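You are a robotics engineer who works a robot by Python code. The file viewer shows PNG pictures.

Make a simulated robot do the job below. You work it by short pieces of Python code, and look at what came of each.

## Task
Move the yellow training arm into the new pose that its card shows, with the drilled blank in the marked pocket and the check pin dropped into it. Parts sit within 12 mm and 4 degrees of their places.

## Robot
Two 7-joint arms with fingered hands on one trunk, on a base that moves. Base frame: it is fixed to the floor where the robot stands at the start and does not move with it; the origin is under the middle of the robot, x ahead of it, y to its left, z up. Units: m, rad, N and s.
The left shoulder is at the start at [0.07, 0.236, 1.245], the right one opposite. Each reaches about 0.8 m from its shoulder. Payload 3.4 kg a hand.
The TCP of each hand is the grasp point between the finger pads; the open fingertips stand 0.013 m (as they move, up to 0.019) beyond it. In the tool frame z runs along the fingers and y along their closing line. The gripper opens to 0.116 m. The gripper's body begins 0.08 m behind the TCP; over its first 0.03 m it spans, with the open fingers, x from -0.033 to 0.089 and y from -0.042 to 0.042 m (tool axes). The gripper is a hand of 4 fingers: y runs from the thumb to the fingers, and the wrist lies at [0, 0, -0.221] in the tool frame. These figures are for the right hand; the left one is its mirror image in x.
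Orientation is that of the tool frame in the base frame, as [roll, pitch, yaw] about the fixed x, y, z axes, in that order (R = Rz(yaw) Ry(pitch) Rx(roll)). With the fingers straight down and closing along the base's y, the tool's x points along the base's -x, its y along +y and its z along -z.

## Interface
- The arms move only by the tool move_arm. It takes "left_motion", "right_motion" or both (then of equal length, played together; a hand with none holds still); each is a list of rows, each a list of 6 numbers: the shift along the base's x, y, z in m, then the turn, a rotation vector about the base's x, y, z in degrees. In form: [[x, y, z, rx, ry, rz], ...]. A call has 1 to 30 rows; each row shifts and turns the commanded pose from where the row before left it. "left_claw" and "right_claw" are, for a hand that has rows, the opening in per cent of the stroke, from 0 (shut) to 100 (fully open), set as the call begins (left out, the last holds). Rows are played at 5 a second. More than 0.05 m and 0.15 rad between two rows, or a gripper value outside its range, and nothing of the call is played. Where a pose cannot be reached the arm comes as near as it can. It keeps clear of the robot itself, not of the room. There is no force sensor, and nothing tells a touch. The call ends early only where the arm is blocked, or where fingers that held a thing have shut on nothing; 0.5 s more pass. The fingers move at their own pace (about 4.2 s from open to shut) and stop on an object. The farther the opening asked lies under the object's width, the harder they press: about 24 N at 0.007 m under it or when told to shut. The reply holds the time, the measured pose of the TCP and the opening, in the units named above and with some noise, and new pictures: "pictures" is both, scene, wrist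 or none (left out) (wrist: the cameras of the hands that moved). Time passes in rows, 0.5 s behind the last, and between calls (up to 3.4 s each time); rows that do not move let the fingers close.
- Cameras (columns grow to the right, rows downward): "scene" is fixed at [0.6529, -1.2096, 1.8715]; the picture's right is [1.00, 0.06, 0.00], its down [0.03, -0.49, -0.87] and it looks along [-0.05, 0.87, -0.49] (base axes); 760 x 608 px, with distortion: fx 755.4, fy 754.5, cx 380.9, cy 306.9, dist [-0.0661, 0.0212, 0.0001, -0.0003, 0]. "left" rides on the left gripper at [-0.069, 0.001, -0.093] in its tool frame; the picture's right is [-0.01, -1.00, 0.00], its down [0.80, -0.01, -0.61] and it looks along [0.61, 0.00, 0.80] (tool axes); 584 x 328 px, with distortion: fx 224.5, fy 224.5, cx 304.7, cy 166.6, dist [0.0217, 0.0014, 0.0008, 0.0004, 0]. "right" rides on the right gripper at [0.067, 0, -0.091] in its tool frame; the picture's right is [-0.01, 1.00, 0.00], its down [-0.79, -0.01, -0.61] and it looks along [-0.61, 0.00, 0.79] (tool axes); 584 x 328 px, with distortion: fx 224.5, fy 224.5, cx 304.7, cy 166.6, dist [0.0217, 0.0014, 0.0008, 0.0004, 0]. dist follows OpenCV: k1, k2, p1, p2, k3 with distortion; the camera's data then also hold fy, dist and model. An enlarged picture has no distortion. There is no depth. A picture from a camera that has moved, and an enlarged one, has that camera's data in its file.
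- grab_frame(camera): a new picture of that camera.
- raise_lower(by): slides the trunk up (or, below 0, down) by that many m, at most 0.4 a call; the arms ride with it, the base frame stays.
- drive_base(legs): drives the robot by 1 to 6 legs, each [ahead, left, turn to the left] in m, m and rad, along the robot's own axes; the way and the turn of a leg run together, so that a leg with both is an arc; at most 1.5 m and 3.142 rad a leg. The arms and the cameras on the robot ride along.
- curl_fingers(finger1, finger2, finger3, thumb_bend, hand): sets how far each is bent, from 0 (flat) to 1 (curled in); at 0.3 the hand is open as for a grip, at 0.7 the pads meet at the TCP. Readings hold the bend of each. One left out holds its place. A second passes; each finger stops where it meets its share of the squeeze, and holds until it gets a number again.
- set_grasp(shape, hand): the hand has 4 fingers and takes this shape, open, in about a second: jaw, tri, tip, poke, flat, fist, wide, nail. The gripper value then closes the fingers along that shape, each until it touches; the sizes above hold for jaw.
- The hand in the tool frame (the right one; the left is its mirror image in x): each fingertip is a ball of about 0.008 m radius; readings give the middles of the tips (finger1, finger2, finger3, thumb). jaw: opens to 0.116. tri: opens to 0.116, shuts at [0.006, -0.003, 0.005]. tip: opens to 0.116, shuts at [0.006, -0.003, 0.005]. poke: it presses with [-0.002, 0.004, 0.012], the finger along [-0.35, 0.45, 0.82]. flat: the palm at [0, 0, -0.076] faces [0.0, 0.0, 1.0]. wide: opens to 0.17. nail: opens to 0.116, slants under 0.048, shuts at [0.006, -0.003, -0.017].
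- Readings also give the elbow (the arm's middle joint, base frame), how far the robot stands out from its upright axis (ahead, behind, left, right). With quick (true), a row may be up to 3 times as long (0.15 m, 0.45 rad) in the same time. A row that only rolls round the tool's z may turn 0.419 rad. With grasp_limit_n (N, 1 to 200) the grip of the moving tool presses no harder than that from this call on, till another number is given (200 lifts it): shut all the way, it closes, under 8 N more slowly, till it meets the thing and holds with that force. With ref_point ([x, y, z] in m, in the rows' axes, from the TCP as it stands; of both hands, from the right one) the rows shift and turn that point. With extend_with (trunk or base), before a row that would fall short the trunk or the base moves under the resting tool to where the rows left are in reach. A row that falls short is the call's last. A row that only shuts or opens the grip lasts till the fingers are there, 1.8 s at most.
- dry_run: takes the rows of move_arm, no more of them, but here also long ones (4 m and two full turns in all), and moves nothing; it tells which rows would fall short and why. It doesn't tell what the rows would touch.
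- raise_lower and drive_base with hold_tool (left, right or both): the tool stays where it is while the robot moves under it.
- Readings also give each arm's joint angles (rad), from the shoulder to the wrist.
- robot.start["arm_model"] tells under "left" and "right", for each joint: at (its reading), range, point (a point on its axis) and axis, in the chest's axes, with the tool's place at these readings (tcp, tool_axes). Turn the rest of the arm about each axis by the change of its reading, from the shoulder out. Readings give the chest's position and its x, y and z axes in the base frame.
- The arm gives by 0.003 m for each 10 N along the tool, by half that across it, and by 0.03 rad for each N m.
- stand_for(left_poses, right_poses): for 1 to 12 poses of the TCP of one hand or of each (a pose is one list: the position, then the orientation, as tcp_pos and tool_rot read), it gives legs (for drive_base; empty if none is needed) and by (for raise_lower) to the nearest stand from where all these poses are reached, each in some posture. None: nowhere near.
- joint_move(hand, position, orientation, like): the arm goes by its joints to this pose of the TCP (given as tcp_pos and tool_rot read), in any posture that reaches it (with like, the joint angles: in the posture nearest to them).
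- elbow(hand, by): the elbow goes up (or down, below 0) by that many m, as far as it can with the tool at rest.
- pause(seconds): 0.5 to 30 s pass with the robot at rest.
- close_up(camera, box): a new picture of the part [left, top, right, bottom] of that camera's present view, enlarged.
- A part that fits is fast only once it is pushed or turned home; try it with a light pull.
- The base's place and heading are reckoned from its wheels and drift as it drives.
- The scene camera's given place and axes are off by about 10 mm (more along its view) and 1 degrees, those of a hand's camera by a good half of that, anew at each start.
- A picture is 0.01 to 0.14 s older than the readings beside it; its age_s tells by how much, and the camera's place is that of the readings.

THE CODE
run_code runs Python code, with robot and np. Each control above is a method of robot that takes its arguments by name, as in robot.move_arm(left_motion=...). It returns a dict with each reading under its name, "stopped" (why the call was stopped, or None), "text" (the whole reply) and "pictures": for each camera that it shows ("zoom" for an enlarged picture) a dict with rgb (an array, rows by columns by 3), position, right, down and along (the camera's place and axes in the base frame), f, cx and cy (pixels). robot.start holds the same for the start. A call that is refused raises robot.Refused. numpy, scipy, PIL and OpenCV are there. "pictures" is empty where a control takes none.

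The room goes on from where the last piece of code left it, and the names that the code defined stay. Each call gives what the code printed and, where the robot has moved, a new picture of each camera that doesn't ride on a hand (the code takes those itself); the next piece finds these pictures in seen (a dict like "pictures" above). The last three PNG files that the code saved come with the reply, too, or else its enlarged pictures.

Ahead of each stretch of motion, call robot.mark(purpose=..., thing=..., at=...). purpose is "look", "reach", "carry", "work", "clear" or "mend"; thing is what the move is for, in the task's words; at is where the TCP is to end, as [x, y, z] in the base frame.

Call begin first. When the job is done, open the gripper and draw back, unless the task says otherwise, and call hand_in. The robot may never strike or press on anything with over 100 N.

Request:
begin()

```text
The code runs in /workdir/runs/start0.
t: 0.0
left_tcp_pos: [0.3302, 0.3119, 1.2063]
left_tool_rot: [-3.141, -0.003, 3.14]
left_finger_gap: 0.1157
left_shape: jaw
left_bend: [0.3, 0.3, 0.3, 0.3]
left_fingertips: [[-0.0183, 0.0666, 0.0052], [0.0189, 0.0657, 0.0049], [0.019, -0.0657, 0.0042], [-0.0193, -0.0661, 0.0049]]
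left_joint angles: [0.171, 2.047, 0.3, 2.159, 2.231, -1.67, 2.225]
left_elbow: [0.0733, 0.4753, 1.3792]
right_tcp_pos: [0.5634, -0.0818, 1.1325]
right_tool_rot: [-3.139, -0.003, 3.139]
right_finger_gap: 0.1162
right_shape: jaw
right_bend: [0.3, 0.3, 0.3, 0.3]
right_fingertips: [[0.0188, 0.0656, 0.0056], [-0.0185, 0.0661, 0.0048], [-0.0187, -0.0664, 0.0045], [0.0195, -0.0663, 0.0059]]
right_joint angles: [1.62, 0.244, -1.257, 1.075, -1.689, 1.878, 2.389]
right_elbow: [0.3398, -0.2772, 1.2646]
trunk travel left (down, up): [-0.751, 0.189]
robot x, y, heading: [0.0033, -0.0007, 0.002]
stands out: [0.614, 0.263, 0.554, 0.349]
chest position: [0.0036, 0.0008, 1.2443]
chest axes: [[1.0, 0.0, -0.0025], [0.0, 1.0, -0.001], [0.0025, 0.001, 1.0]]
at 0 s; pictures: scene
```

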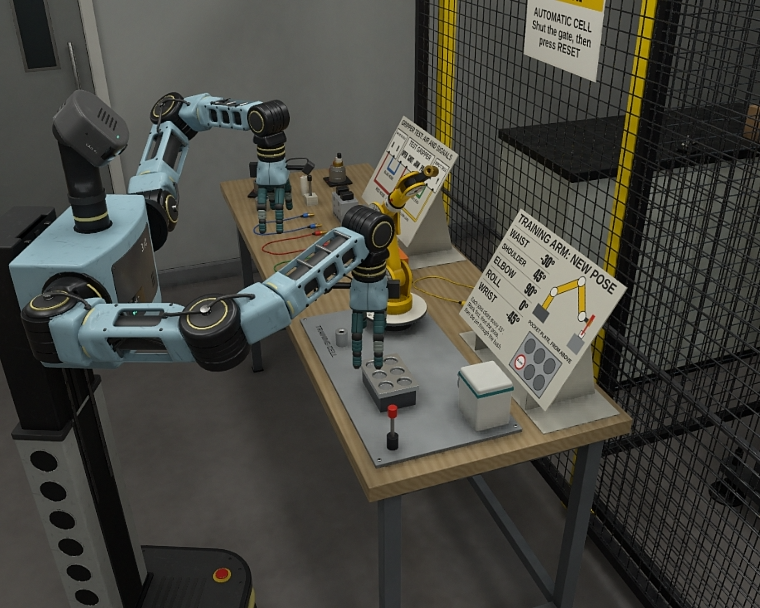

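```python
from PIL import Image
import json
def save(p,name):
    Image.fromarray(np.asarray(p['rgb']).astype(np.uint8)).save(name)
r=robot.close_up(camera='scene',box=[450,195,640,420]); save(r['pictures']['zoom'],'card.png'); print({k:v for k,v in r['pictures']['zoom'].items() if k!='rgb'}, r['pictures']['zoom']['rgb'].shape)
r=robot.close_up(camera='scene',box=[300,290,530,475]); save(r['pictures']['zoom'],'plate.png')
r=robot.close_up(camera='scene',box=[300,150,500,350]); save(r['pictures']['zoom'],'arm.png')
print(robot.start.keys())
print(robot.start['arm_model'])
```

```text
{'position': array([ 0.6529, -1.2096,  1.8715]), 'right': array([0.9984, 0.0563, 0.    ]), 'down': array([ 0.0278, -0.4923, -0.87  ]), 'along': array([-0.049 ,  0.8686, -0.4931]), 'f': 2016.2, 'cx': -61.4, 'cy': 301.7, 'age_s': 0.071} (607, 760, 3)
dict_keys(['stopped', 'text', 't', 'left_tcp_pos', 'left_tool_rot', 'left_finger_gap', 'left_shape', 'left_bend', 'left_fingertips', 'left_joint angles', 'left_elbow', 'right_tcp_pos', 'right_tool_rot', 'right_finger_gap', 'right_shape', 'right_bend', 'right_fingertips', 'right_joint angles', 'right_elbow', 'trunk travel left (down, up)', 'robot x, y, heading', 'stands out', 'chest position', 'chest axes', 'pictures', 'arm_model'])
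{'left': {'at': [0.17174, 2.0471, 0.30089, 2.15915, 2.23036, -1.67063, 2.22617], 'range': [[-1.15192, 2.96706], [-0.40143, 2.56563], [-2.56563, 2.56563], [0.03491, 2.51327], [-2.86234, 2.86234], [-2.00713, 2.00713], [-3.00197, 3.00197]], 'point': [[0.0669, 0.1679, 0.0004], [0.0669, 0.2348, 0.0005], [0.0603, 0.3077, 0.0376], [0.0708, 0.4739, 0.1364], [0.1597, 0.434, 0.1639], [0.3225, 0.3089, 0.185], [0.3227, 0.3089, 0.13]], 'axis': [[0.0, -1.0, -0.001], [0.9849, -0.0002, 0.1734], [0.0795, -0.8882, -0.4525], [0.439, 0.4387, -0.7841], [-0.7886, 0.6063, -0.1023], [-0.6092, -0.793, -0.0034], [-0.0041, -0.0011, 1.0]], 'slides': [False, False, False, False, False, False, False], 'tcp': [0.3234, 0.3091, -0.0364], 'tool_axes': [[-1.0, -0.0002, -0.0041], [-0.0002, 1.0, 0.0011], [0.0041, 0.0011, -1.0]]}, 'right': {'at': [1.61932, 0.24504, -1.25611, 1.07442, -1.68878, 1.87867, 2.39005], 'range': [[-1.15192, 2.96706], [-0.40143, 2.56563], [-2.56563, 2.56563], [0.03491, 2.51327], [-2.86234, 2.86234], [-2.00713, 2.00713], [-3.00197, 3.00197]], 'point': [[0.0669, -0.1704, 0.0001], [0.0669, -0.2373, 0.0], [0.1464, -0.2572, 0.0041], [0.338, -0.2772, 0.0227], [0.4226, -0.2284, 0.0493], [0.5568, -0.0849, 0.1125], [0.557, -0.0849, 0.0575]], 'axis': [[0.0, -1.0, -0.001], [0.051, 0.001, -0.9987], [0.9689, -0.2426, 0.0492], [-0.1235, -0.3012, 0.9455], [0.6501, 0.6954, 0.3064], [-0.73, 0.6834, -0.0021], [0.0039, 0.0011, -1.0]], 'slides': [False, False, False, False, False, False, False], 'tcp': [0.5577, -0.0847, -0.1089], 'tool_axes': [[-1.0, 0.0009, -0.0039], [0.0009, 1.0, 0.0011], [0.0039, 0.0011, -1.0]]}}
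at 0 s; pictures: card.png, plate.png, arm.png
```

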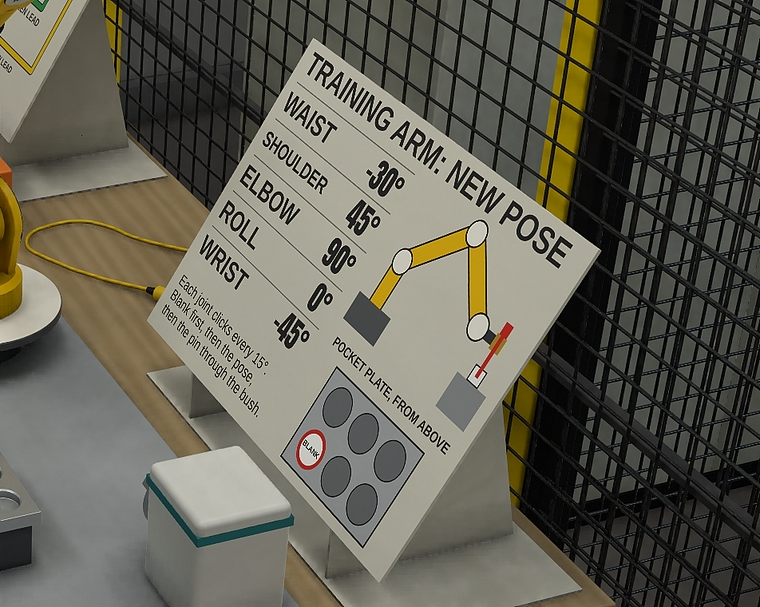

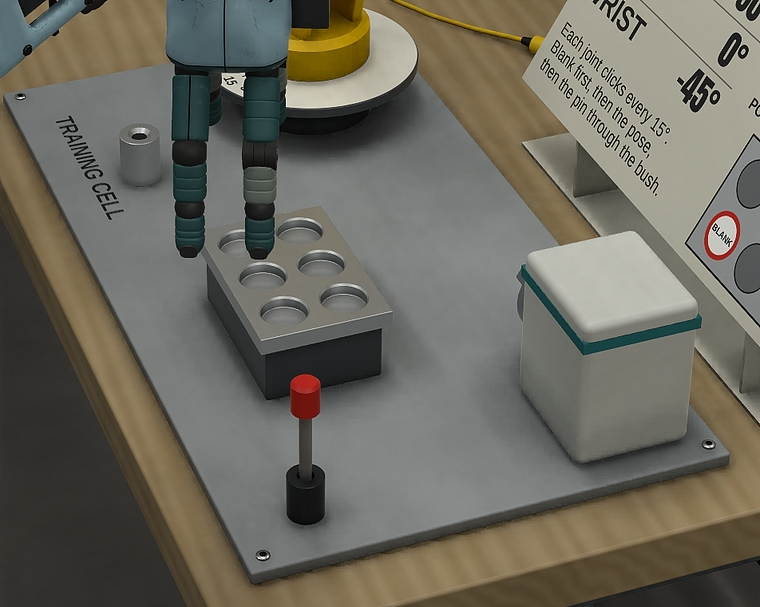

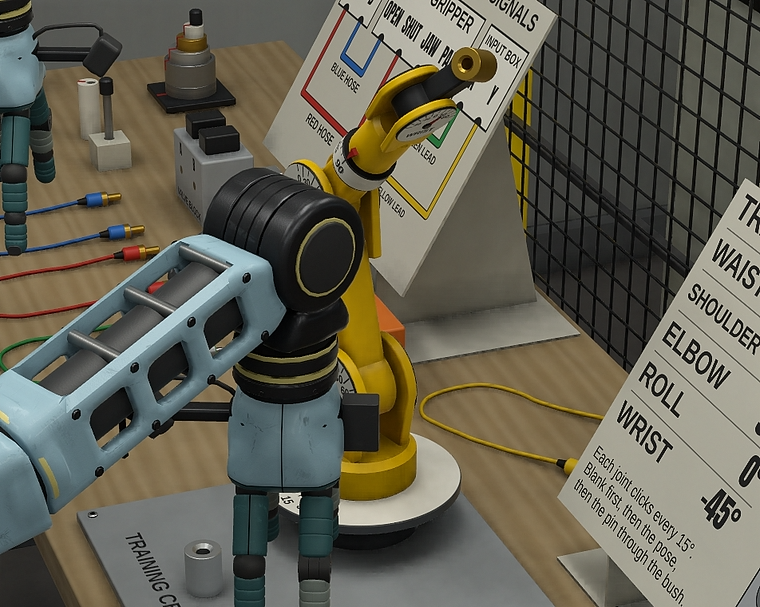

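```python
P={}
def grab(cam,name=None,scale=2):
    r=robot.grab_frame(camera=cam); p=r['pictures'][cam]
    if name:
        P[name]=p
        im=Image.fromarray(np.asarray(p['rgb']).astype(np.uint8))
        im=im.resize((im.width*scale,im.height*scale),Image.LANCZOS); im.save(name+'.png')
    return p
def zoom(cam,box,name):
    r=robot.close_up(camera=cam,box=box); p=r['pictures']['zoom']; P[name]=p; save(p,name+'.png'); return p
def info(p): print({k:(np.round(v,4).tolist() if isinstance(v,np.ndarray) else v) for k,v in p.items() if k!='rgb'}, p['rgb'].shape)
info(grab('left','l0'));info(grab('right','r0')); info(grab('scene','s0'))
```

```text
{'position': [0.3994, 0.3121, 1.2997], 'right': [0.009, -1.0, 0.0009], 'down': [-0.7936, -0.0066, 0.6084], 'along': [-0.6084, -0.0062, -0.7936], 'f': 224.5, 'cx': 304.7, 'cy': 166.6, 'fy': 224.5, 'dist': [0.0217, 0.0014, 0.0008, 0.0004, 0.0], 'model': 'radial', 'age_s': 0.096} (328, 584, 3)
{'position': [0.4964, -0.0819, 1.2249], 'right': [0.0108, 0.9999, -0.001], 'down': [0.7948, -0.0079, 0.6069], 'along': [0.6069, -0.0073, -0.7948], 'f': 224.5, 'cx': 304.7, 'cy': 166.6, 'fy': 224.5, 'dist': [0.0217, 0.0014, 0.0008, 0.0004, 0.0], 'model': 'radial', 'age_s': 0.076} (328, 584, 3)
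{'position': [0.6529, -1.2096, 1.8715], 'right': [0.9984, 0.0563, 0.0], 'down': [0.0278, -0.4923, -0.87], 'along': [-0.049, 0.8686, -0.4931], 'f': 755.4, 'cx': 380.9, 'cy': 306.9, 'fy': 754.5, 'dist': [-0.0661, 0.0212, 0.0001, -0.0003, 0.0], 'model': 'radial', 'age_s': 0.071} (608, 760, 3)
at 0 s; pictures: l0.png, r0.png, s0.png
```

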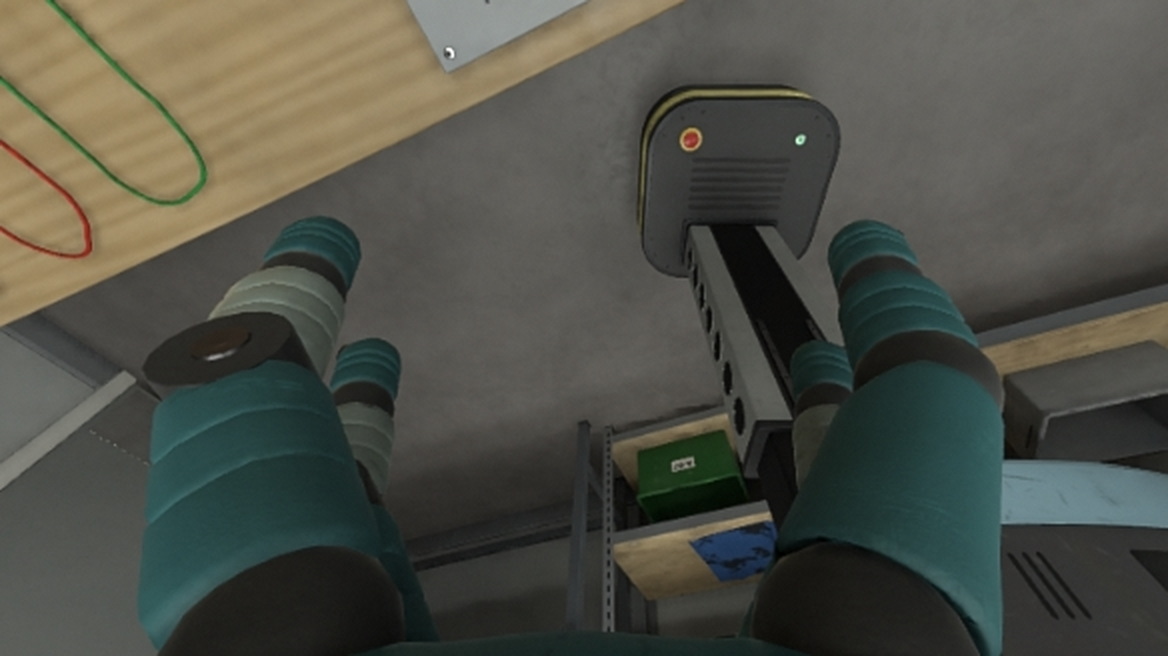

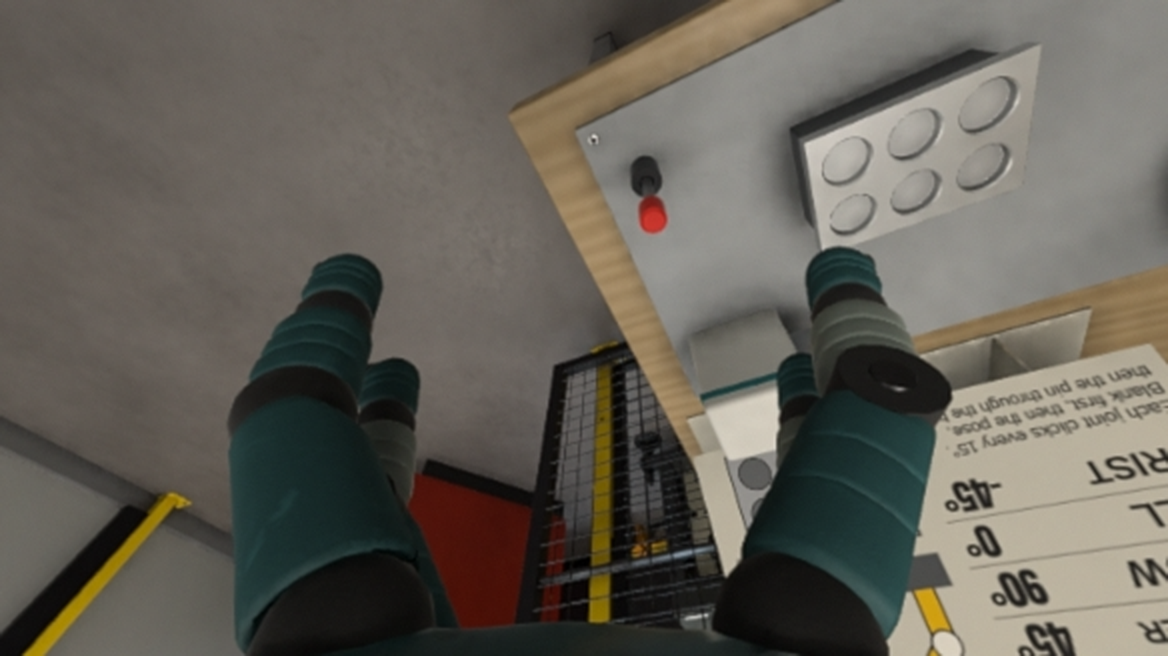

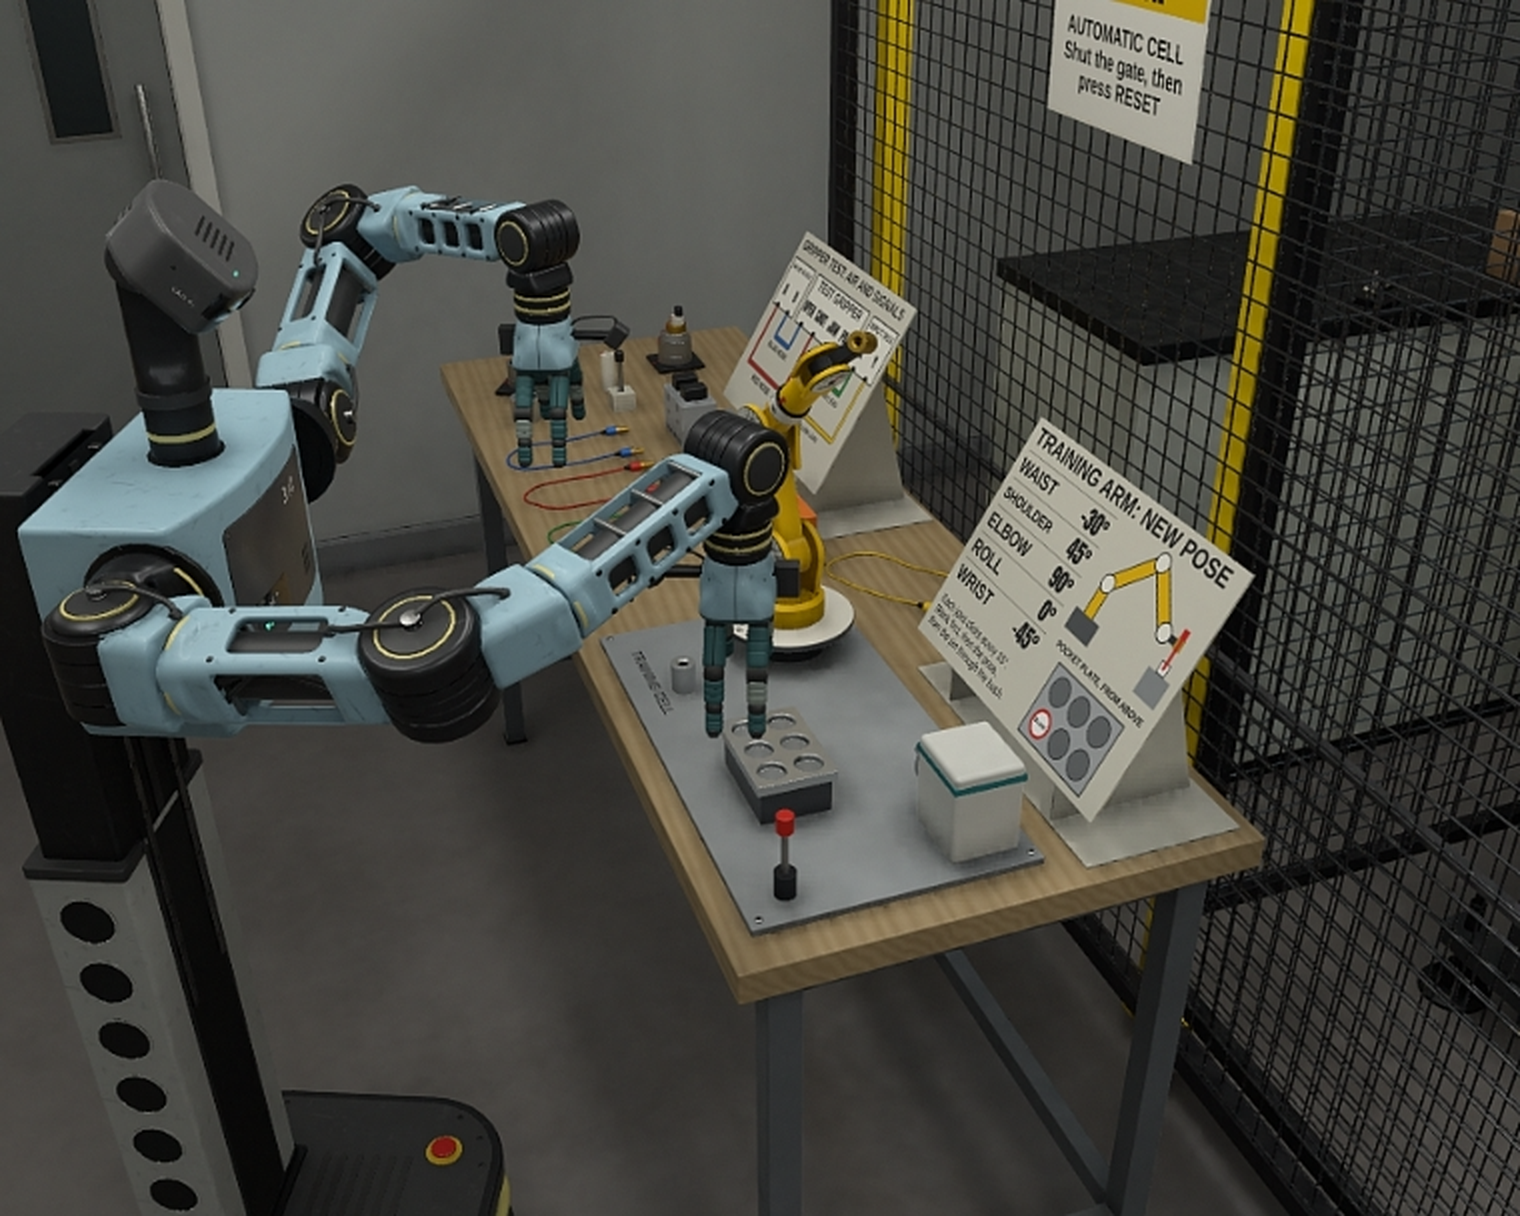

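```python
import cv2
from scipy.spatial.transform import Rotation as Rot
from scipy.optimize import least_squares
np.set_printoptions(precision=4,suppress=True)
def Kd(p):
    K=np.array([[p['f'],0,p['cx']],[0,p.get('fy',p['f']),p['cy']],[0,0,1.]]); d=np.array(p.get('dist',[0,0,0,0,0]),float); return K,d
def ray(p,uv):
    K,d=Kd(p); x,y=cv2.undistortPoints(np.array([[uv]],float),K,d)[0,0]
    v=x*np.array(p['right'])+y*np.array(p['down'])+np.array(p['along']); return np.array(p['position'],float),v/np.linalg.norm(v)
def proj(p,X):
    K,d=Kd(p); X=np.atleast_2d(X).astype(float)
    R=np.array([p['right'],p['down'],p['along']],float); Y=(X-np.array(p['position']))@R.T
    return cv2.projectPoints(Y,np.zeros(3),np.zeros(3),K,d)[0][:,0].squeeze()
def tri(*obs):
    A=np.zeros((3,3));b=np.zeros(3);rs=[]
    for p,uv in obs:
        o,v=ray(P[p] if isinstance(p,str) else p,uv); M=np.eye(3)-np.outer(v,v);A+=M;b+=M@o;rs.append((o,M))
    X=np.linalg.solve(A,b); return X,[round(float(np.linalg.norm(M@(X-o))),4) for o,M in rs]
def onz(p,uv,z):
    o,v=ray(P[p] if isinstance(p,str) else p,uv); return o+v*(z-o[2])/v[2]
print('screw',tri(('plate',(263,555)),('r0',(594/2,139/2))))
print('pin top',tri(('plate',(305,383)),('r0',(653/2,219/2))))
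for a,b in [((284,311),(847,160)),((343,297),(853,213)),((263,274),(914,133)),((321,263),(915,190)),((300,230),(983,165))]:
    print('pocket',tri(('plate',a),('r0',(b[0]/2,b[1]/2))))
print('screw2',tri(('plate',(20,96)),('l0',(449/2,53/2))))
zoom('scene',[365,155,465,235],'a1');zoom('scene',[350,250,450,340],'a2');zoom('scene',[505,265,605,400],'a3')
```

```text
Traceback (most recent call last):
  File "code3", line 22, in <module>
    print('screw',tri(('plate',(263,555)),('r0',(594/2,139/2))))
                  ~~~^^^^^^^^^^^^^^^^^^^^^^^^^^^^^^^^^^^^^^^^^^
  File "code3", line 18, in tri
    o,v=ray(P[p] if isinstance(p,str) else p,uv); M=np.eye(3)-np.outer(v,v);A+=M;b+=M@o;rs.append((o,M))
            ~^^^
KeyError: 'plate'
at 0 s; pictures: none, as the robot has not moved
```

```python
zoom('scene',[300,290,530,475],'plate');zoom('scene',[300,150,500,350],'arm');zoom('scene',[450,195,640,420],'card')
print('screw',tri(('plate',(263,555)),('r0',(594/2,139/2))))
print('pin top',tri(('plate',(305,383)),('r0',(653/2,219/2))))
for a,b in [((284,311),(847,160)),((343,297),(853,213)),((263,274),(914,133)),((321,263),(915,190)),((300,230),(983,165))]:
    print('pocket',tri(('plate',a),('r0',(b[0]/2,b[1]/2))))
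print('screw2',tri(('plate',(20,96)),('l0',(449/2,53/2))))
zoom('scene',[365,155,465,235],'a1');zoom('scene',[350,250,450,340],'a2');zoom('scene',[505,265,605,400],'a3')
```

```text
screw (array([ 0.5829, -0.0927,  0.8959]), [0.0044, 0.0044])
pin top (array([ 0.6031, -0.0568,  0.9932]), [0.0074, 0.0074])
pocket (array([0.584 , 0.0561, 0.9622]), [0.009, 0.009])
pocket (array([0.6196, 0.0746, 0.9581]), [0.0115, 0.0115])
pocket (array([0.5686, 0.0827, 0.9711]), [0.0097, 0.0097])
pocket (array([0.6041, 0.1041, 0.9631]), [0.0119, 0.0119])
pocket (array([0.5889, 0.1327, 0.9686]), [0.0124, 0.0124])
screw2 (array([0.3618, 0.4342, 0.8953]), [0.0043, 0.0043])
at 0 s; pictures: a1.png, a2.png, a3.png
```

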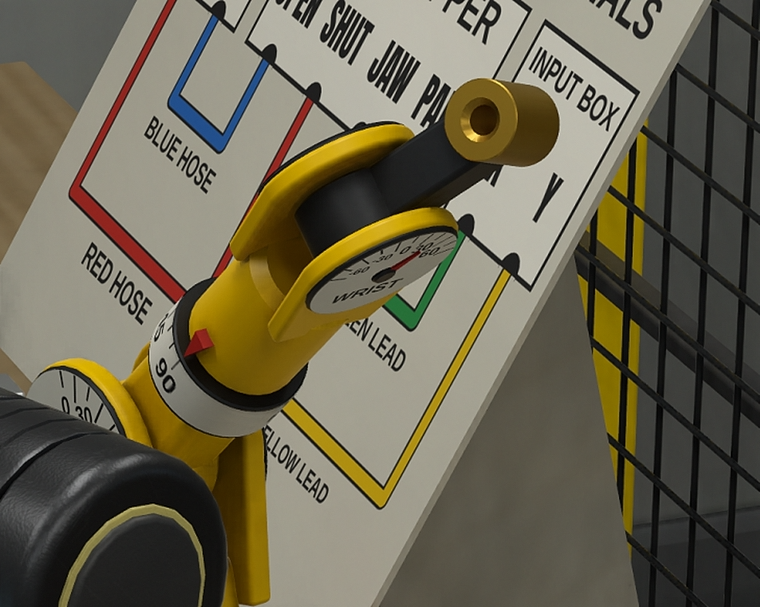

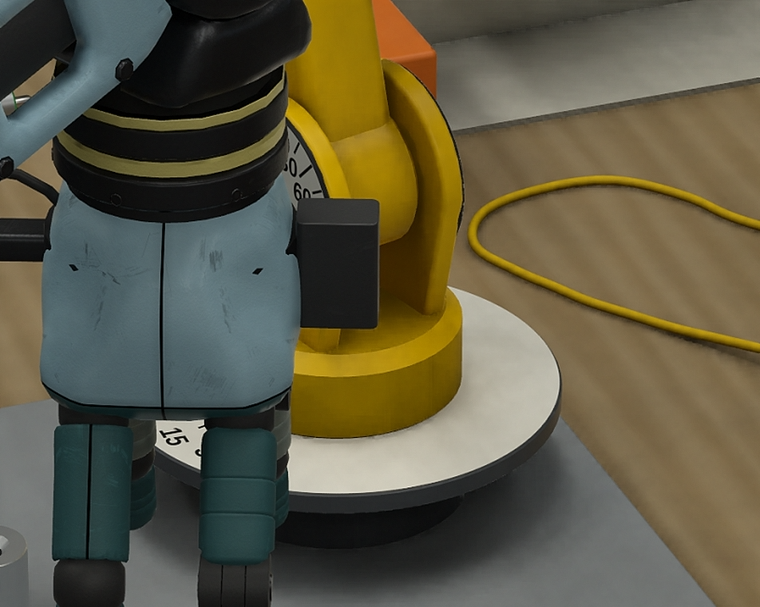

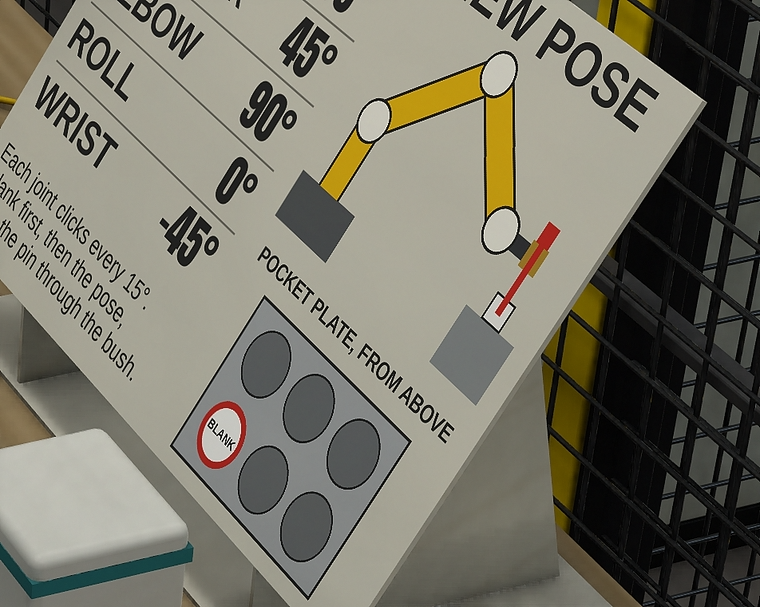

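```python
p=P['card']
src=np.float32([[314,39],[598,250],[380,582],[148,320]])
# aspect from vanishing geometry
d=[ray(p,s)[1] for s in src]
A=np.array([d[1],-d[2],d[3]]).T; l=np.linalg.solve(A,d[0]); C=[d[0],l[0]*d[1],l[1]*d[2],l[2]*d[3]]
w=np.linalg.norm(C[1]-C[0]);h=np.linalg.norm(C[3]-C[0]);print(w/h, np.dot(C[1]-C[0],C[3]-C[0])/w/h)
W=1000;H=int(W*h/w)
M=cv2.getPerspectiveTransform(src,np.float32([[0,0],[W,0],[W,H],[0,H]]))
Image.fromarray(cv2.warpPerspective(np.asarray(p['rgb']).astype(np.uint8),M,(W,H),flags=cv2.INTER_CUBIC)).save('cardrect.png')
def Rm(rpy): return Rot.from_euler('xyz',rpy).as_matrix()
def tips(r,h): return np.array(r[h+'_tcp_pos'])+np.array(r[h+'_fingertips'])@Rm(r[h+'_tool_rot']).T
def draw(name,pts,out=None,scale=1,p=None,col=(255,0,0),lines=None):
    p=p or P[name]; im=np.ascontiguousarray(np.asarray(p['rgb']).astype(np.uint8))
    im=cv2.resize(im,None,fx=scale,fy=scale,interpolation=cv2.INTER_CUBIC)
    if len(pts):
      for i,uv in enumerate(np.atleast_2d(proj(p,np.array(pts)))):
        c=(int(round((uv[0]+.5)*scale-.5)),int(round((uv[1]+.5)*scale-.5))); cv2.circle(im,c,3,col,1); cv2.putText(im,str(i),(c[0]+4,c[1]-4),0,0.4,col,1)
    for L in lines or []:
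        uv=((proj(p,np.array(L))+.5)*scale-.5); cv2.polylines(im,[np.int32(uv*16)],False,(0,255,255),1,cv2.LINE_AA,4)
    Image.fromarray(im).save((out or name+'_d')+'.png')
zoom('scene',[325,300,425,380],'fr0');zoom('scene',[220,165,320,245],'fl0')
import os; os.remove('fr0.png');os.remove('fl0.png')
draw('fr0',tips(robot.start,'right'));draw('fl0',tips(robot.start,'left'))
print(proj(P['fr0'],tips(robot.start,'right')),proj(P['fl0'],tips(robot.start,'left')))
```

```text
1.4001084549749916 0.012956052463492134
[[258.7522 285.0614]
 [410.0046 286.3369]
 [375.0745 593.555 ]
 [206.7003 592.2605]] [[511.0631 391.5597]
 [389.1905 388.6928]
 [303.2991 565.4517]
 [436.9111 571.9125]]
at 0 s; pictures: cardrect.png, fr0_d.png, fl0_d.png
```

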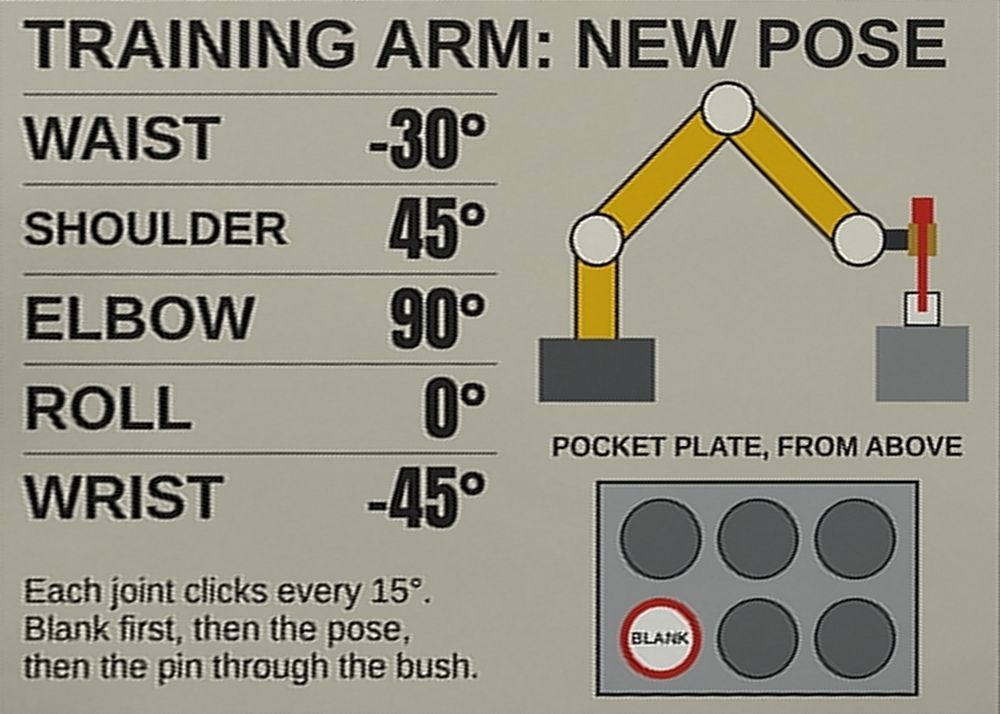

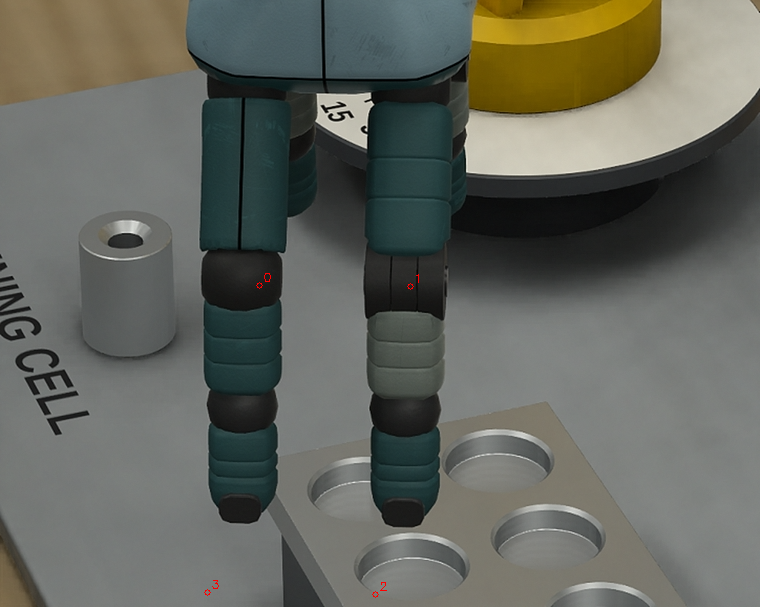

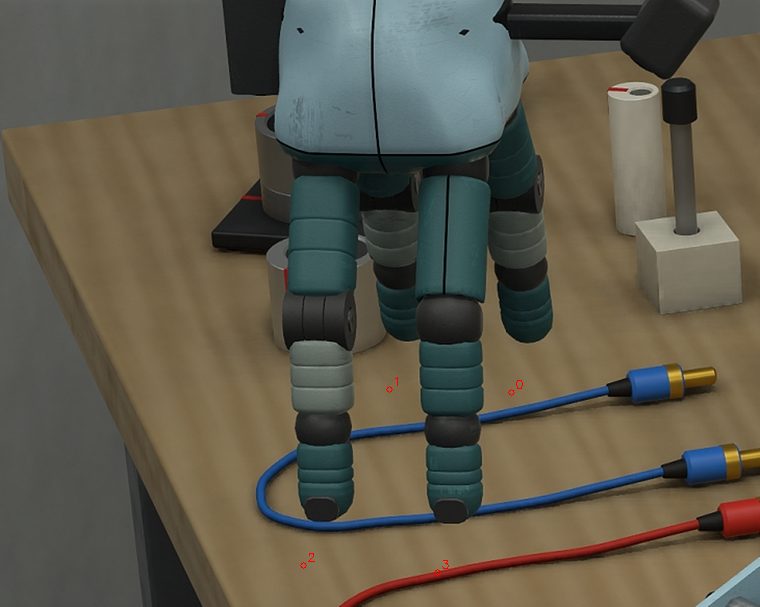

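```python
zoom('right',[380,10,540,135],'r0a');zoom('right',[240,30,350,130],'r0b');zoom('scene',[350,345,450,470],'s0b')
for n in ['r0a','r0b','s0b']: info(P[n])
```

```text
{'position': [0.4964, -0.0819, 1.2249], 'right': [0.0108, 0.9999, -0.001], 'down': [0.7948, -0.0079, 0.6069], 'along': [0.6069, -0.0073, -0.7948], 'f': 593.7, 'cx': -109.8, 'cy': 409.2, 'age_s': 0.076} (327, 584, 3)
{'position': [0.4964, -0.0819, 1.2249], 'right': [0.0108, 0.9999, -0.001], 'down': [0.7948, -0.0079, 0.6069], 'along': [0.6069, -0.0073, -0.7948], 'f': 740.9, 'cx': 323.9, 'cy': 447.7, 'age_s': 0.076} (327, 584, 3)
{'position': [0.6529, -1.2096, 1.8715], 'right': [0.9984, 0.0563, 0.0], 'down': [0.0278, -0.4923, -0.87], 'along': [-0.049, 0.8686, -0.4931], 'f': 3645.4, 'cx': 287.1, 'cy': -184.4, 'age_s': 0.071} (607, 760, 3)
at 0 s; pictures: r0a.png, r0b.png, s0b.png
```

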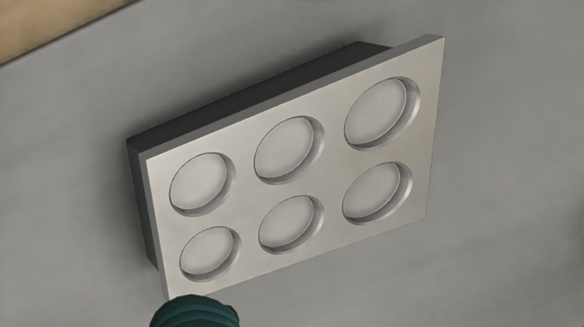

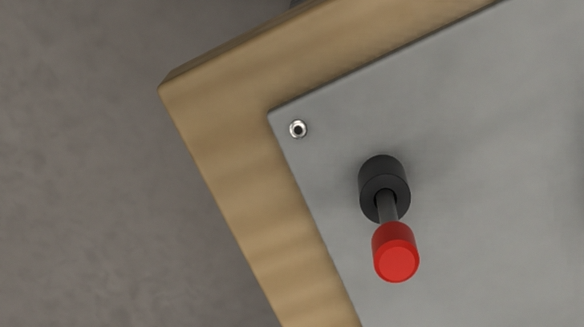

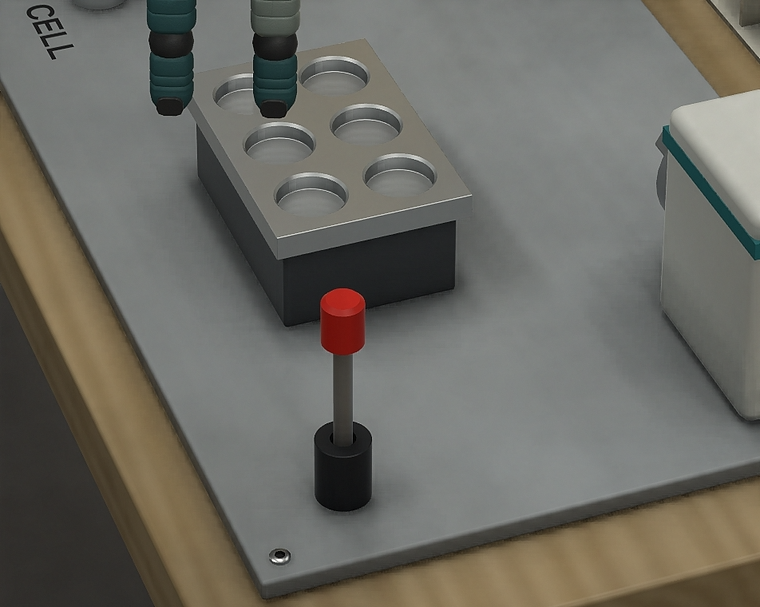

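```python
zoom('left',[180,0,300,60],'l0a')
draw('r0',tips(robot.start,'right'),scale=2);draw('l0',tips(robot.start,'left'),scale=2)
```

```text
at 0 s; pictures: l0a.png, r0_d.png, l0_d.png
```

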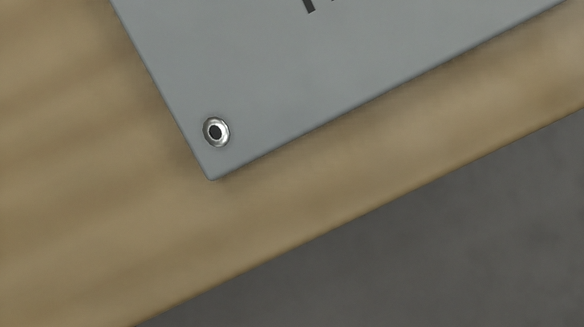

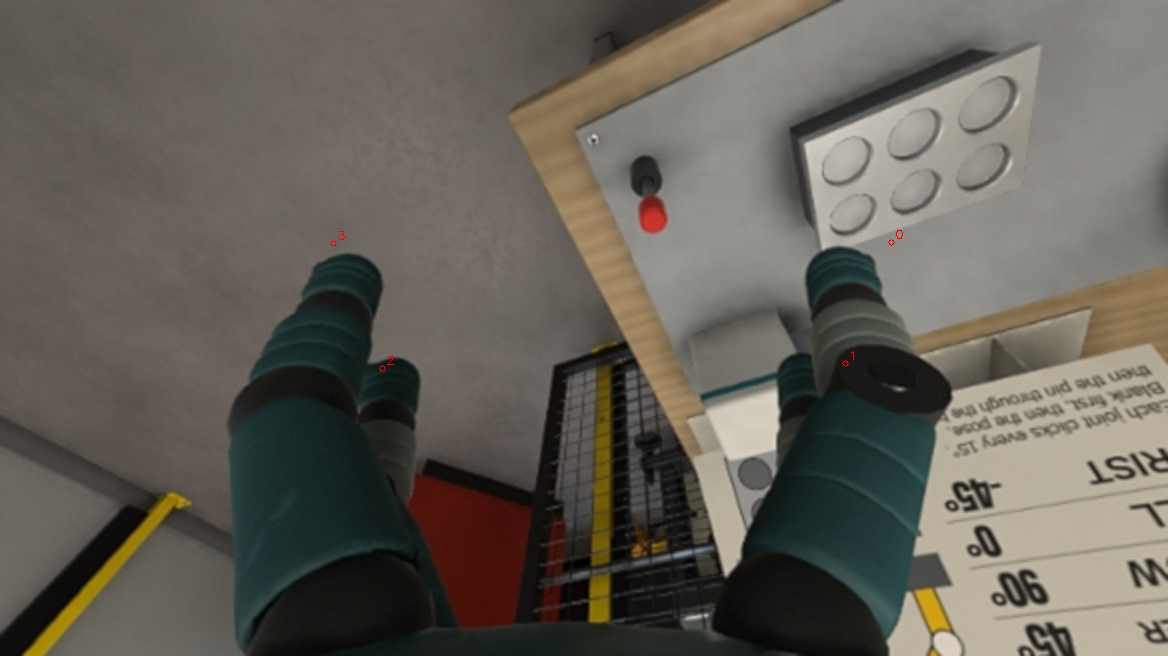

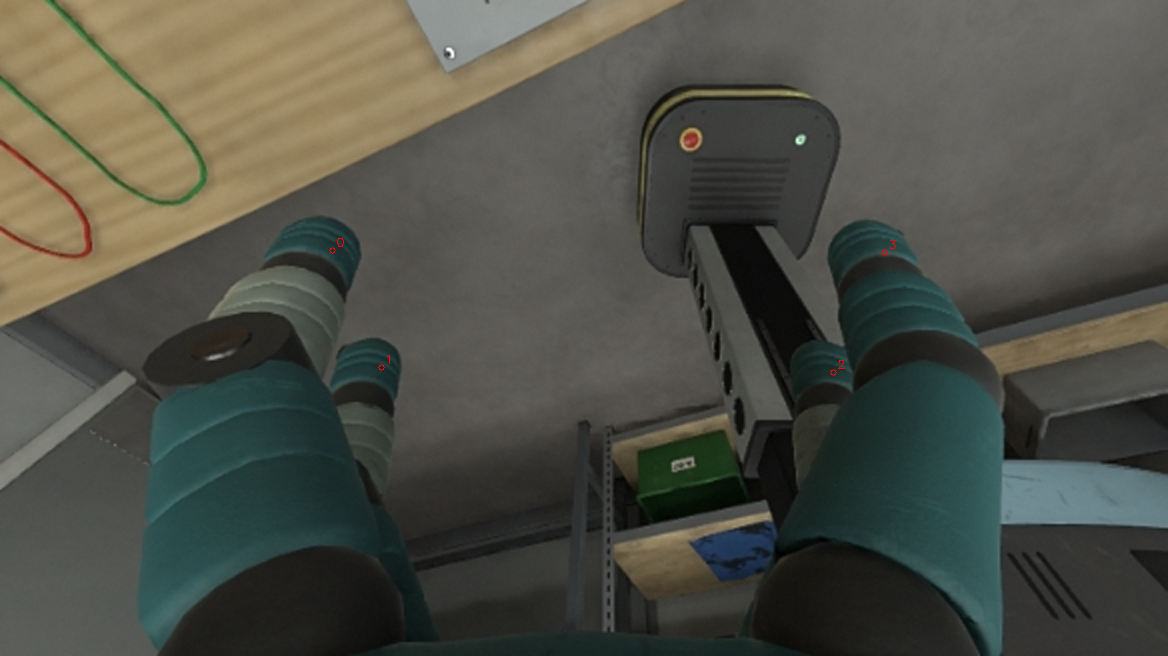

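```python
CAM={'l0':'left','l0a':'left','r0':'right','r0a':'right','r0b':'right'}
def camof(n): return CAM.get(n,'scene')
CAL={c:np.zeros(6) for c in ['scene','left','right']}
def cp(n,cal=None,extra=None):
    p=P[n]; c=(cal or CAL)[camof(n)]
    if extra is None: extra=EX.get(GRP.get(n),None)
    if extra is not None: c=c+extra
    R=np.array([p['right'],p['down'],p['along']],float).T
    U,_,Vt=np.linalg.svd(R);R=U@Vt
    R2=R@Rot.from_rotvec(c[3:]).as_matrix(); q=dict(p); q['position']=np.array(p['position'])+R@c[:3]; q['right'],q['down'],q['along']=R2.T; return q
EX={};GRP={}
def ctri(*obs): return tri(*[(cp(n),uv) for n,uv in obs])
def cz(n,uv,z): return onz(cp(n),uv,z)
nomt={'right':np.array([[0.019,0.066,0.005],[-0.019,0.066,0.005],[-0.019,-0.066,0.005],[0.019,-0.066,0.005]])}
nomt['left']=nomt['right']*[-1,1,1]
def ntips(r,h): return np.array(r[h+'_tcp_pos'])+nomt[h]@Rm(r[h+'_tool_rot']).T
tr,tl=ntips(robot.start,'right'),ntips(robot.start,'left')
h2=lambda a,b:((a+.5)/2-.5,(b+.5)/2-.5)
KN=[('fr0',(240,495),tr[3],.0015),('fr0',(404,497),tr[2],.0015),('fl0',(526,318),tl[0],.0015),('fl0',(403,316),tl[1],.0015),('fl0',(325,495),tl[2],.0015),('fl0',(453,497),tl[3],.0015),
 ('r0',h2(843,277),tr[0],.0012),('r0',h2(803,377),tr[1],.0012),('r0',h2(394,382),tr[2],.0012),('r0',h2(346,283),tr[3],.0012),
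 ('l0',h2(318,250),tl[0],.0012),('l0',h2(369,366),tl[1],.0012),('l0',h2(820,368),tl[2],.0012),('l0',h2(868,253),tl[3],.0012)]
OB={'screwFR':[('s0b',(280,555)),('r0b',(298,129.5))],
'pintop':[('s0b',(343,299)),('r0b',(397,263))],
'plFR':[('s0b',(277,239)),('r0a',(145,160))],
'plBL':[('s0b',(364,39)),('r0a',(425,217))],
'pk20':[('s0b',(311,194)),('r0a',(202,184))],
'pk21':[('s0b',(400,175)),('r0a',(210,254))],
'pk10':[('s0b',(279,142)),('r0a',(289,150))],
'pk11':[('s0b',(366,124)),('r0a',(291,224))],
'pk01':[('s0b',(334,75)),('r0a',(377,193))],
'screwFL':[('plate',(20,96)),('l0a',(215.5,131.5))],
'tabFR':[('s0',h2(738,977)),('r0b',(158,89))],
}
LEVEL=[['screwFR','screwFL'],['plFR','plBL','pk20','pk21','pk10','pk11','pk01']]
X={}
def BA(verbose=True):
    names=list(OB); cams=list(CAL); gs=sorted(set(GRP.values()))
    x0=np.concatenate([CAL[c] for c in cams]+[EX.get(g,np.zeros(6)) for g in gs]+[ctri(*OB[n])[0] for n in names])
    o=18+6*len(gs)
    def f(x,rep=False):
        cal={c:x[6*i:6*i+6] for i,c in enumerate(cams)}; ex={g:x[18+6*i:24+6*i] for i,g in enumerate(gs)}; pts={n:x[o+3*i:o+3+3*i] for i,n in enumerate(names)}; res=[]; cache={}
        def e(n,uv,Xp):
            if n not in cache: cache[n]=cp(n,cal,ex.get(GRP.get(n),np.zeros(6)))
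            oo,v=ray(cache[n],uv); d=Xp-oo; return np.cross(v,d),np.linalg.norm(d)
        for c in cams:
            s=1 if c=='scene' else .6; res+=list(cal[c]/(s*np.array([.008,.008,.015,.012,.012,.012])))
        for g in gs: res+=list(ex[g]/np.array([.0007,.0007,.0007,.002,.002,.002]))
        for n,uv,Xp,s in KN:
            r,_=e(n,uv,Xp);res+=list(r/s)
            if rep and verbose: print(n,np.round(np.linalg.norm(r)*1000,1),end='; ')
        for k in names:
            es=[]
            for n,uv in OB[k]:
                r,dd=e(n,uv,pts[k]);res+=list(r/(0.0006 if camof(n)=='scene' else max(.0004,dd*.002)));es.append(round(float(np.linalg.norm(r)*1000),1))
            if rep and verbose: print(k,pts[k],es)
        for L in LEVEL:
            z=np.array([pts[k][2] for k in L if k in pts]);res+=list((z-z.mean())/.0004)
        if rep: CAL.update(cal);X.update(pts);EX.update(ex)
        return np.array(res)
    s=least_squares(f,x0,loss='soft_l1');f(s.x,True);print(CAL,s.cost)
BA()
```

```text
fr0 0.5; fr0 0.6; fl0 0.6; fl0 0.5; fl0 0.9; fl0 0.3; r0 1.3; r0 0.4; r0 0.7; r0 0.7; l0 0.5; l0 0.3; l0 0.4; l0 0.3; screwFR [ 0.5765 -0.0893  0.8625] [0.1, 0.1]
pintop [ 0.601  -0.0495  0.9627] [0.3, 0.3]
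plFR [0.5683 0.0528 0.9157] [0.1, 0.2]
plBL [0.6005 0.2107 0.9156] [0.4, 0.8]
pk20 [0.5813 0.0858 0.9157] [0.2, 0.3]
pk21 [0.62   0.1018 0.9156] [0.1, 0.2]
pk10 [0.5651 0.1248 0.9157] [0.2, 0.2]
pk11 [0.6036 0.1406 0.9156] [0.1, 0.2]
pk01 [0.5875 0.1795 0.9156] [0.0, 0.1]
screwFL [0.3544 0.4393 0.8624] [0.1, 0.1]
tabFR [ 0.5599 -0.1559  0.8489] [0.3, 0.5]
{'scene': array([ 0.0004,  0.0087, -0.0053, -0.01  , -0.0044,  0.0137]), 'left': array([ 0.0032,  0.0001, -0.0004, -0.0003,  0.002 ,  0.0022]), 'right': array([ 0.0053, -0.0059, -0.0147, -0.0015, -0.0014,  0.0082])} 7.225670010130296
at 0 s; pictures: none, as the robot has not moved
```

```python
ang=np.arctan2(*(X['screwFL']-X['screwFR'])[[1,0]])-np.pi/2;print(np.degrees(ang))
U=np.array([np.cos(ang),np.sin(ang),0]);V=np.array([-np.sin(ang),np.cos(ang),0]);Z=np.array([0,0,1.])
for z in [.858,.860,.862]: print(cz('fr0',(129,333),z))
for z in [.895,.898,.90,.902]: print(cz('fr0',(126,234),z))
b=cz('fr0',(126,234),.9);print(np.linalg.norm(cz('fr0',(79,235),.9)-cz('fr0',(173,234),.9)))
def fitcirc(n,uvs,z):
    q=np.array([cz(n,uv,z)[:2] for uv in uvs]); A=np.c_[2*q,np.ones(len(q))]; s=np.linalg.lstsq(A,(q**2).sum(1),rcond=None)[0]; r=np.sqrt(s[2]+s[0]**2+s[1]**2); return s[:2],r,np.linalg.norm(q-s[:2],axis=1)-r
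print(fitcirc('a2',[(285,542),(340,548),(400,540),(440,522),(463,497)],.86))
for z in [.88,.89,.9]:
  print(z,fitcirc('a2',[(460,290),(520,320),(559,380),(540,430),(480,472),(400,492),(320,496),(200,475),(160,454)],z))
  print(z,fitcirc('a2',[(295,436),(350,438),(400,430),(440,412),(461,385)],z))
zoom('scene',[340,150,460,340],'a4')
```

```text
22.790777087776465
[0.4609 0.333  0.858 ]
[0.4612 0.3299 0.86  ]
[0.4616 0.3269 0.862 ]
[0.4612 0.3344 0.895 ]
[0.4618 0.3296 0.898 ]
[0.4622 0.3264 0.9   ]
[0.4626 0.3232 0.902 ]
0.030068464638994576
(array([0.5848, 0.4405]), np.float64(0.048478229717597236), array([ 0.    , -0.0001,  0.0001, -0.    ,  0.    ]))
0.88 (array([0.5821, 0.4823]), np.float64(0.08653294335539581), array([ 0.0004, -0.0002, -0.0005, -0.0002,  0.001 , -0.0001, -0.0006,
        0.0004, -0.0002]))
0.88 (array([0.5817, 0.4874]), np.float64(0.04928689140852288), array([ 0.0002, -0.0003,  0.    ,  0.0003, -0.0001]))
0.89 (array([0.5829, 0.4651]), np.float64(0.0856557997634723), array([ 0.0004, -0.0002, -0.0005, -0.0002,  0.001 , -0.0001, -0.0006,
        0.0004, -0.0002]))
0.89 (array([0.5825, 0.4701]), np.float64(0.04878729346016483), array([ 0.0002, -0.0003,  0.    ,  0.0003, -0.0001]))
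0.9 (array([0.5836, 0.4479]), np.float64(0.08477865617155401), array([ 0.0004, -0.0002, -0.0005, -0.0002,  0.001 , -0.0001, -0.0006,
        0.0004, -0.0002]))
0.9 (array([0.5832, 0.4528]), np.float64(0.04828769551182079), array([ 0.0002, -0.0003,  0.    ,  0.0003, -0.0001]))
at 0 s; pictures: a4.png
```

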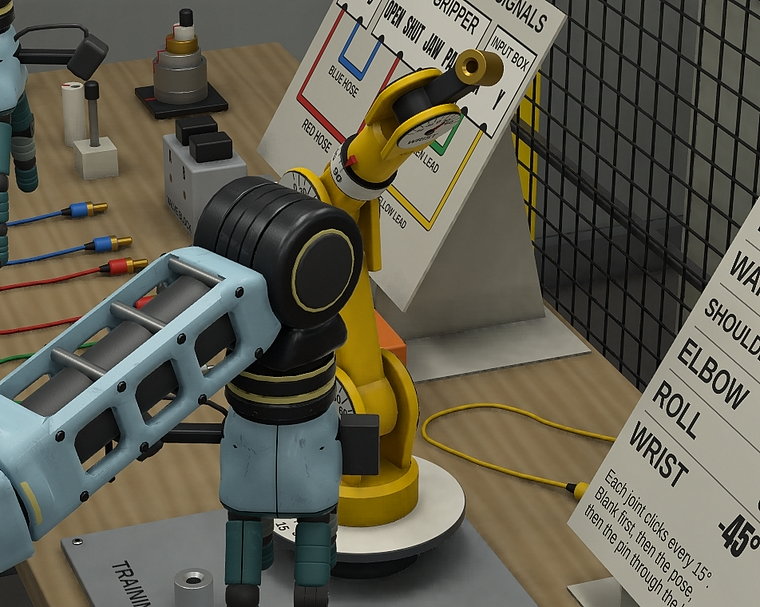

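```python
G=dict(bx=.5845,by=.440,zs=1.0,L1=.158,L2=.158,L3=.055,az0=np.degrees(ang)-90)
def rz(a): return Rot.from_euler('z',a,degrees=True).as_matrix()
def ry(a): return Rot.from_euler('y',a,degrees=True).as_matrix()
def rx(a): return Rot.from_euler('x',a,degrees=True).as_matrix()
def TA(q,g=None):
    g=g or G
    R0=rz(g['az0']+q[0]); S=np.array([g['bx'],g['by'],g['zs']])
    R1=R0@ry(q[1]); E=S+R1[:,2]*g['L1']; R2=R1@ry(q[2]); W=E+R2[:,2]*g['L2']; R3=R2@rz(q[3]); R4=R3@ry(q[4]); B=W+R4[:,2]*g['L3']
    return dict(S=S,E=E,W=W,B=B,R0=R0,R1=R1,R2=R2,R3=R3,R4=R4)
import itertools
c1,c2=cp('a1'),cp('a2')
rays=[ray(c1,(482,120)),ray(c1,(524,124)),ray(c1,(384,275)),ray(c1,(80,450))]
out=[]
for q in itertools.product(range(-30,61,15),range(-45,31,15),range(15,106,15),range(-90,91,15),[-45,45]):
    t=TA(q);best=1e9
    for s1 in (1,-1):
      for s2 in (1,-1):
        pts=[t['B']+s1*.014*t['R4'][:,0],t['B']-s1*.014*t['R4'][:,0],t['W']+s2*.024*t['R3'][:,1],t['E']-.03*t['R1'][:,1]]
        best=min(best,sum(np.linalg.norm(np.cross(v,p-o))**2 for (o,v),p in zip(rays,pts)))
    out.append((np.sqrt(best/4),q))
out.sort();print(out[:8])
o,v=ray(c2,(365,190));print(o+v*(.44-o[1])/v[1])
```

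```text
[(np.float64(0.006056266260176144), (15, -15, 60, -90, -45)), (np.float64(0.006056266260176144), (15, -15, 60, 90, 45)), (np.float64(0.007265881505463554), (15, -15, 60, 75, 45)), (np.float64(0.00852232330333351), (0, 0, 45, -75, -45)), (np.float64(0.010020400524227969), (30, -15, 75, -15, -45)), (np.float64(0.011310531519273853), (0, 0, 45, -60, -45)), (np.float64(0.011363153017364687), (15, -15, 60, -75, -45)), (np.float64(0.011446185484921156), (30, -15, 75, 0, -45))]
[0.5949 0.44   0.9861]
at 0 s; pictures: none, as the robot has not moved
```

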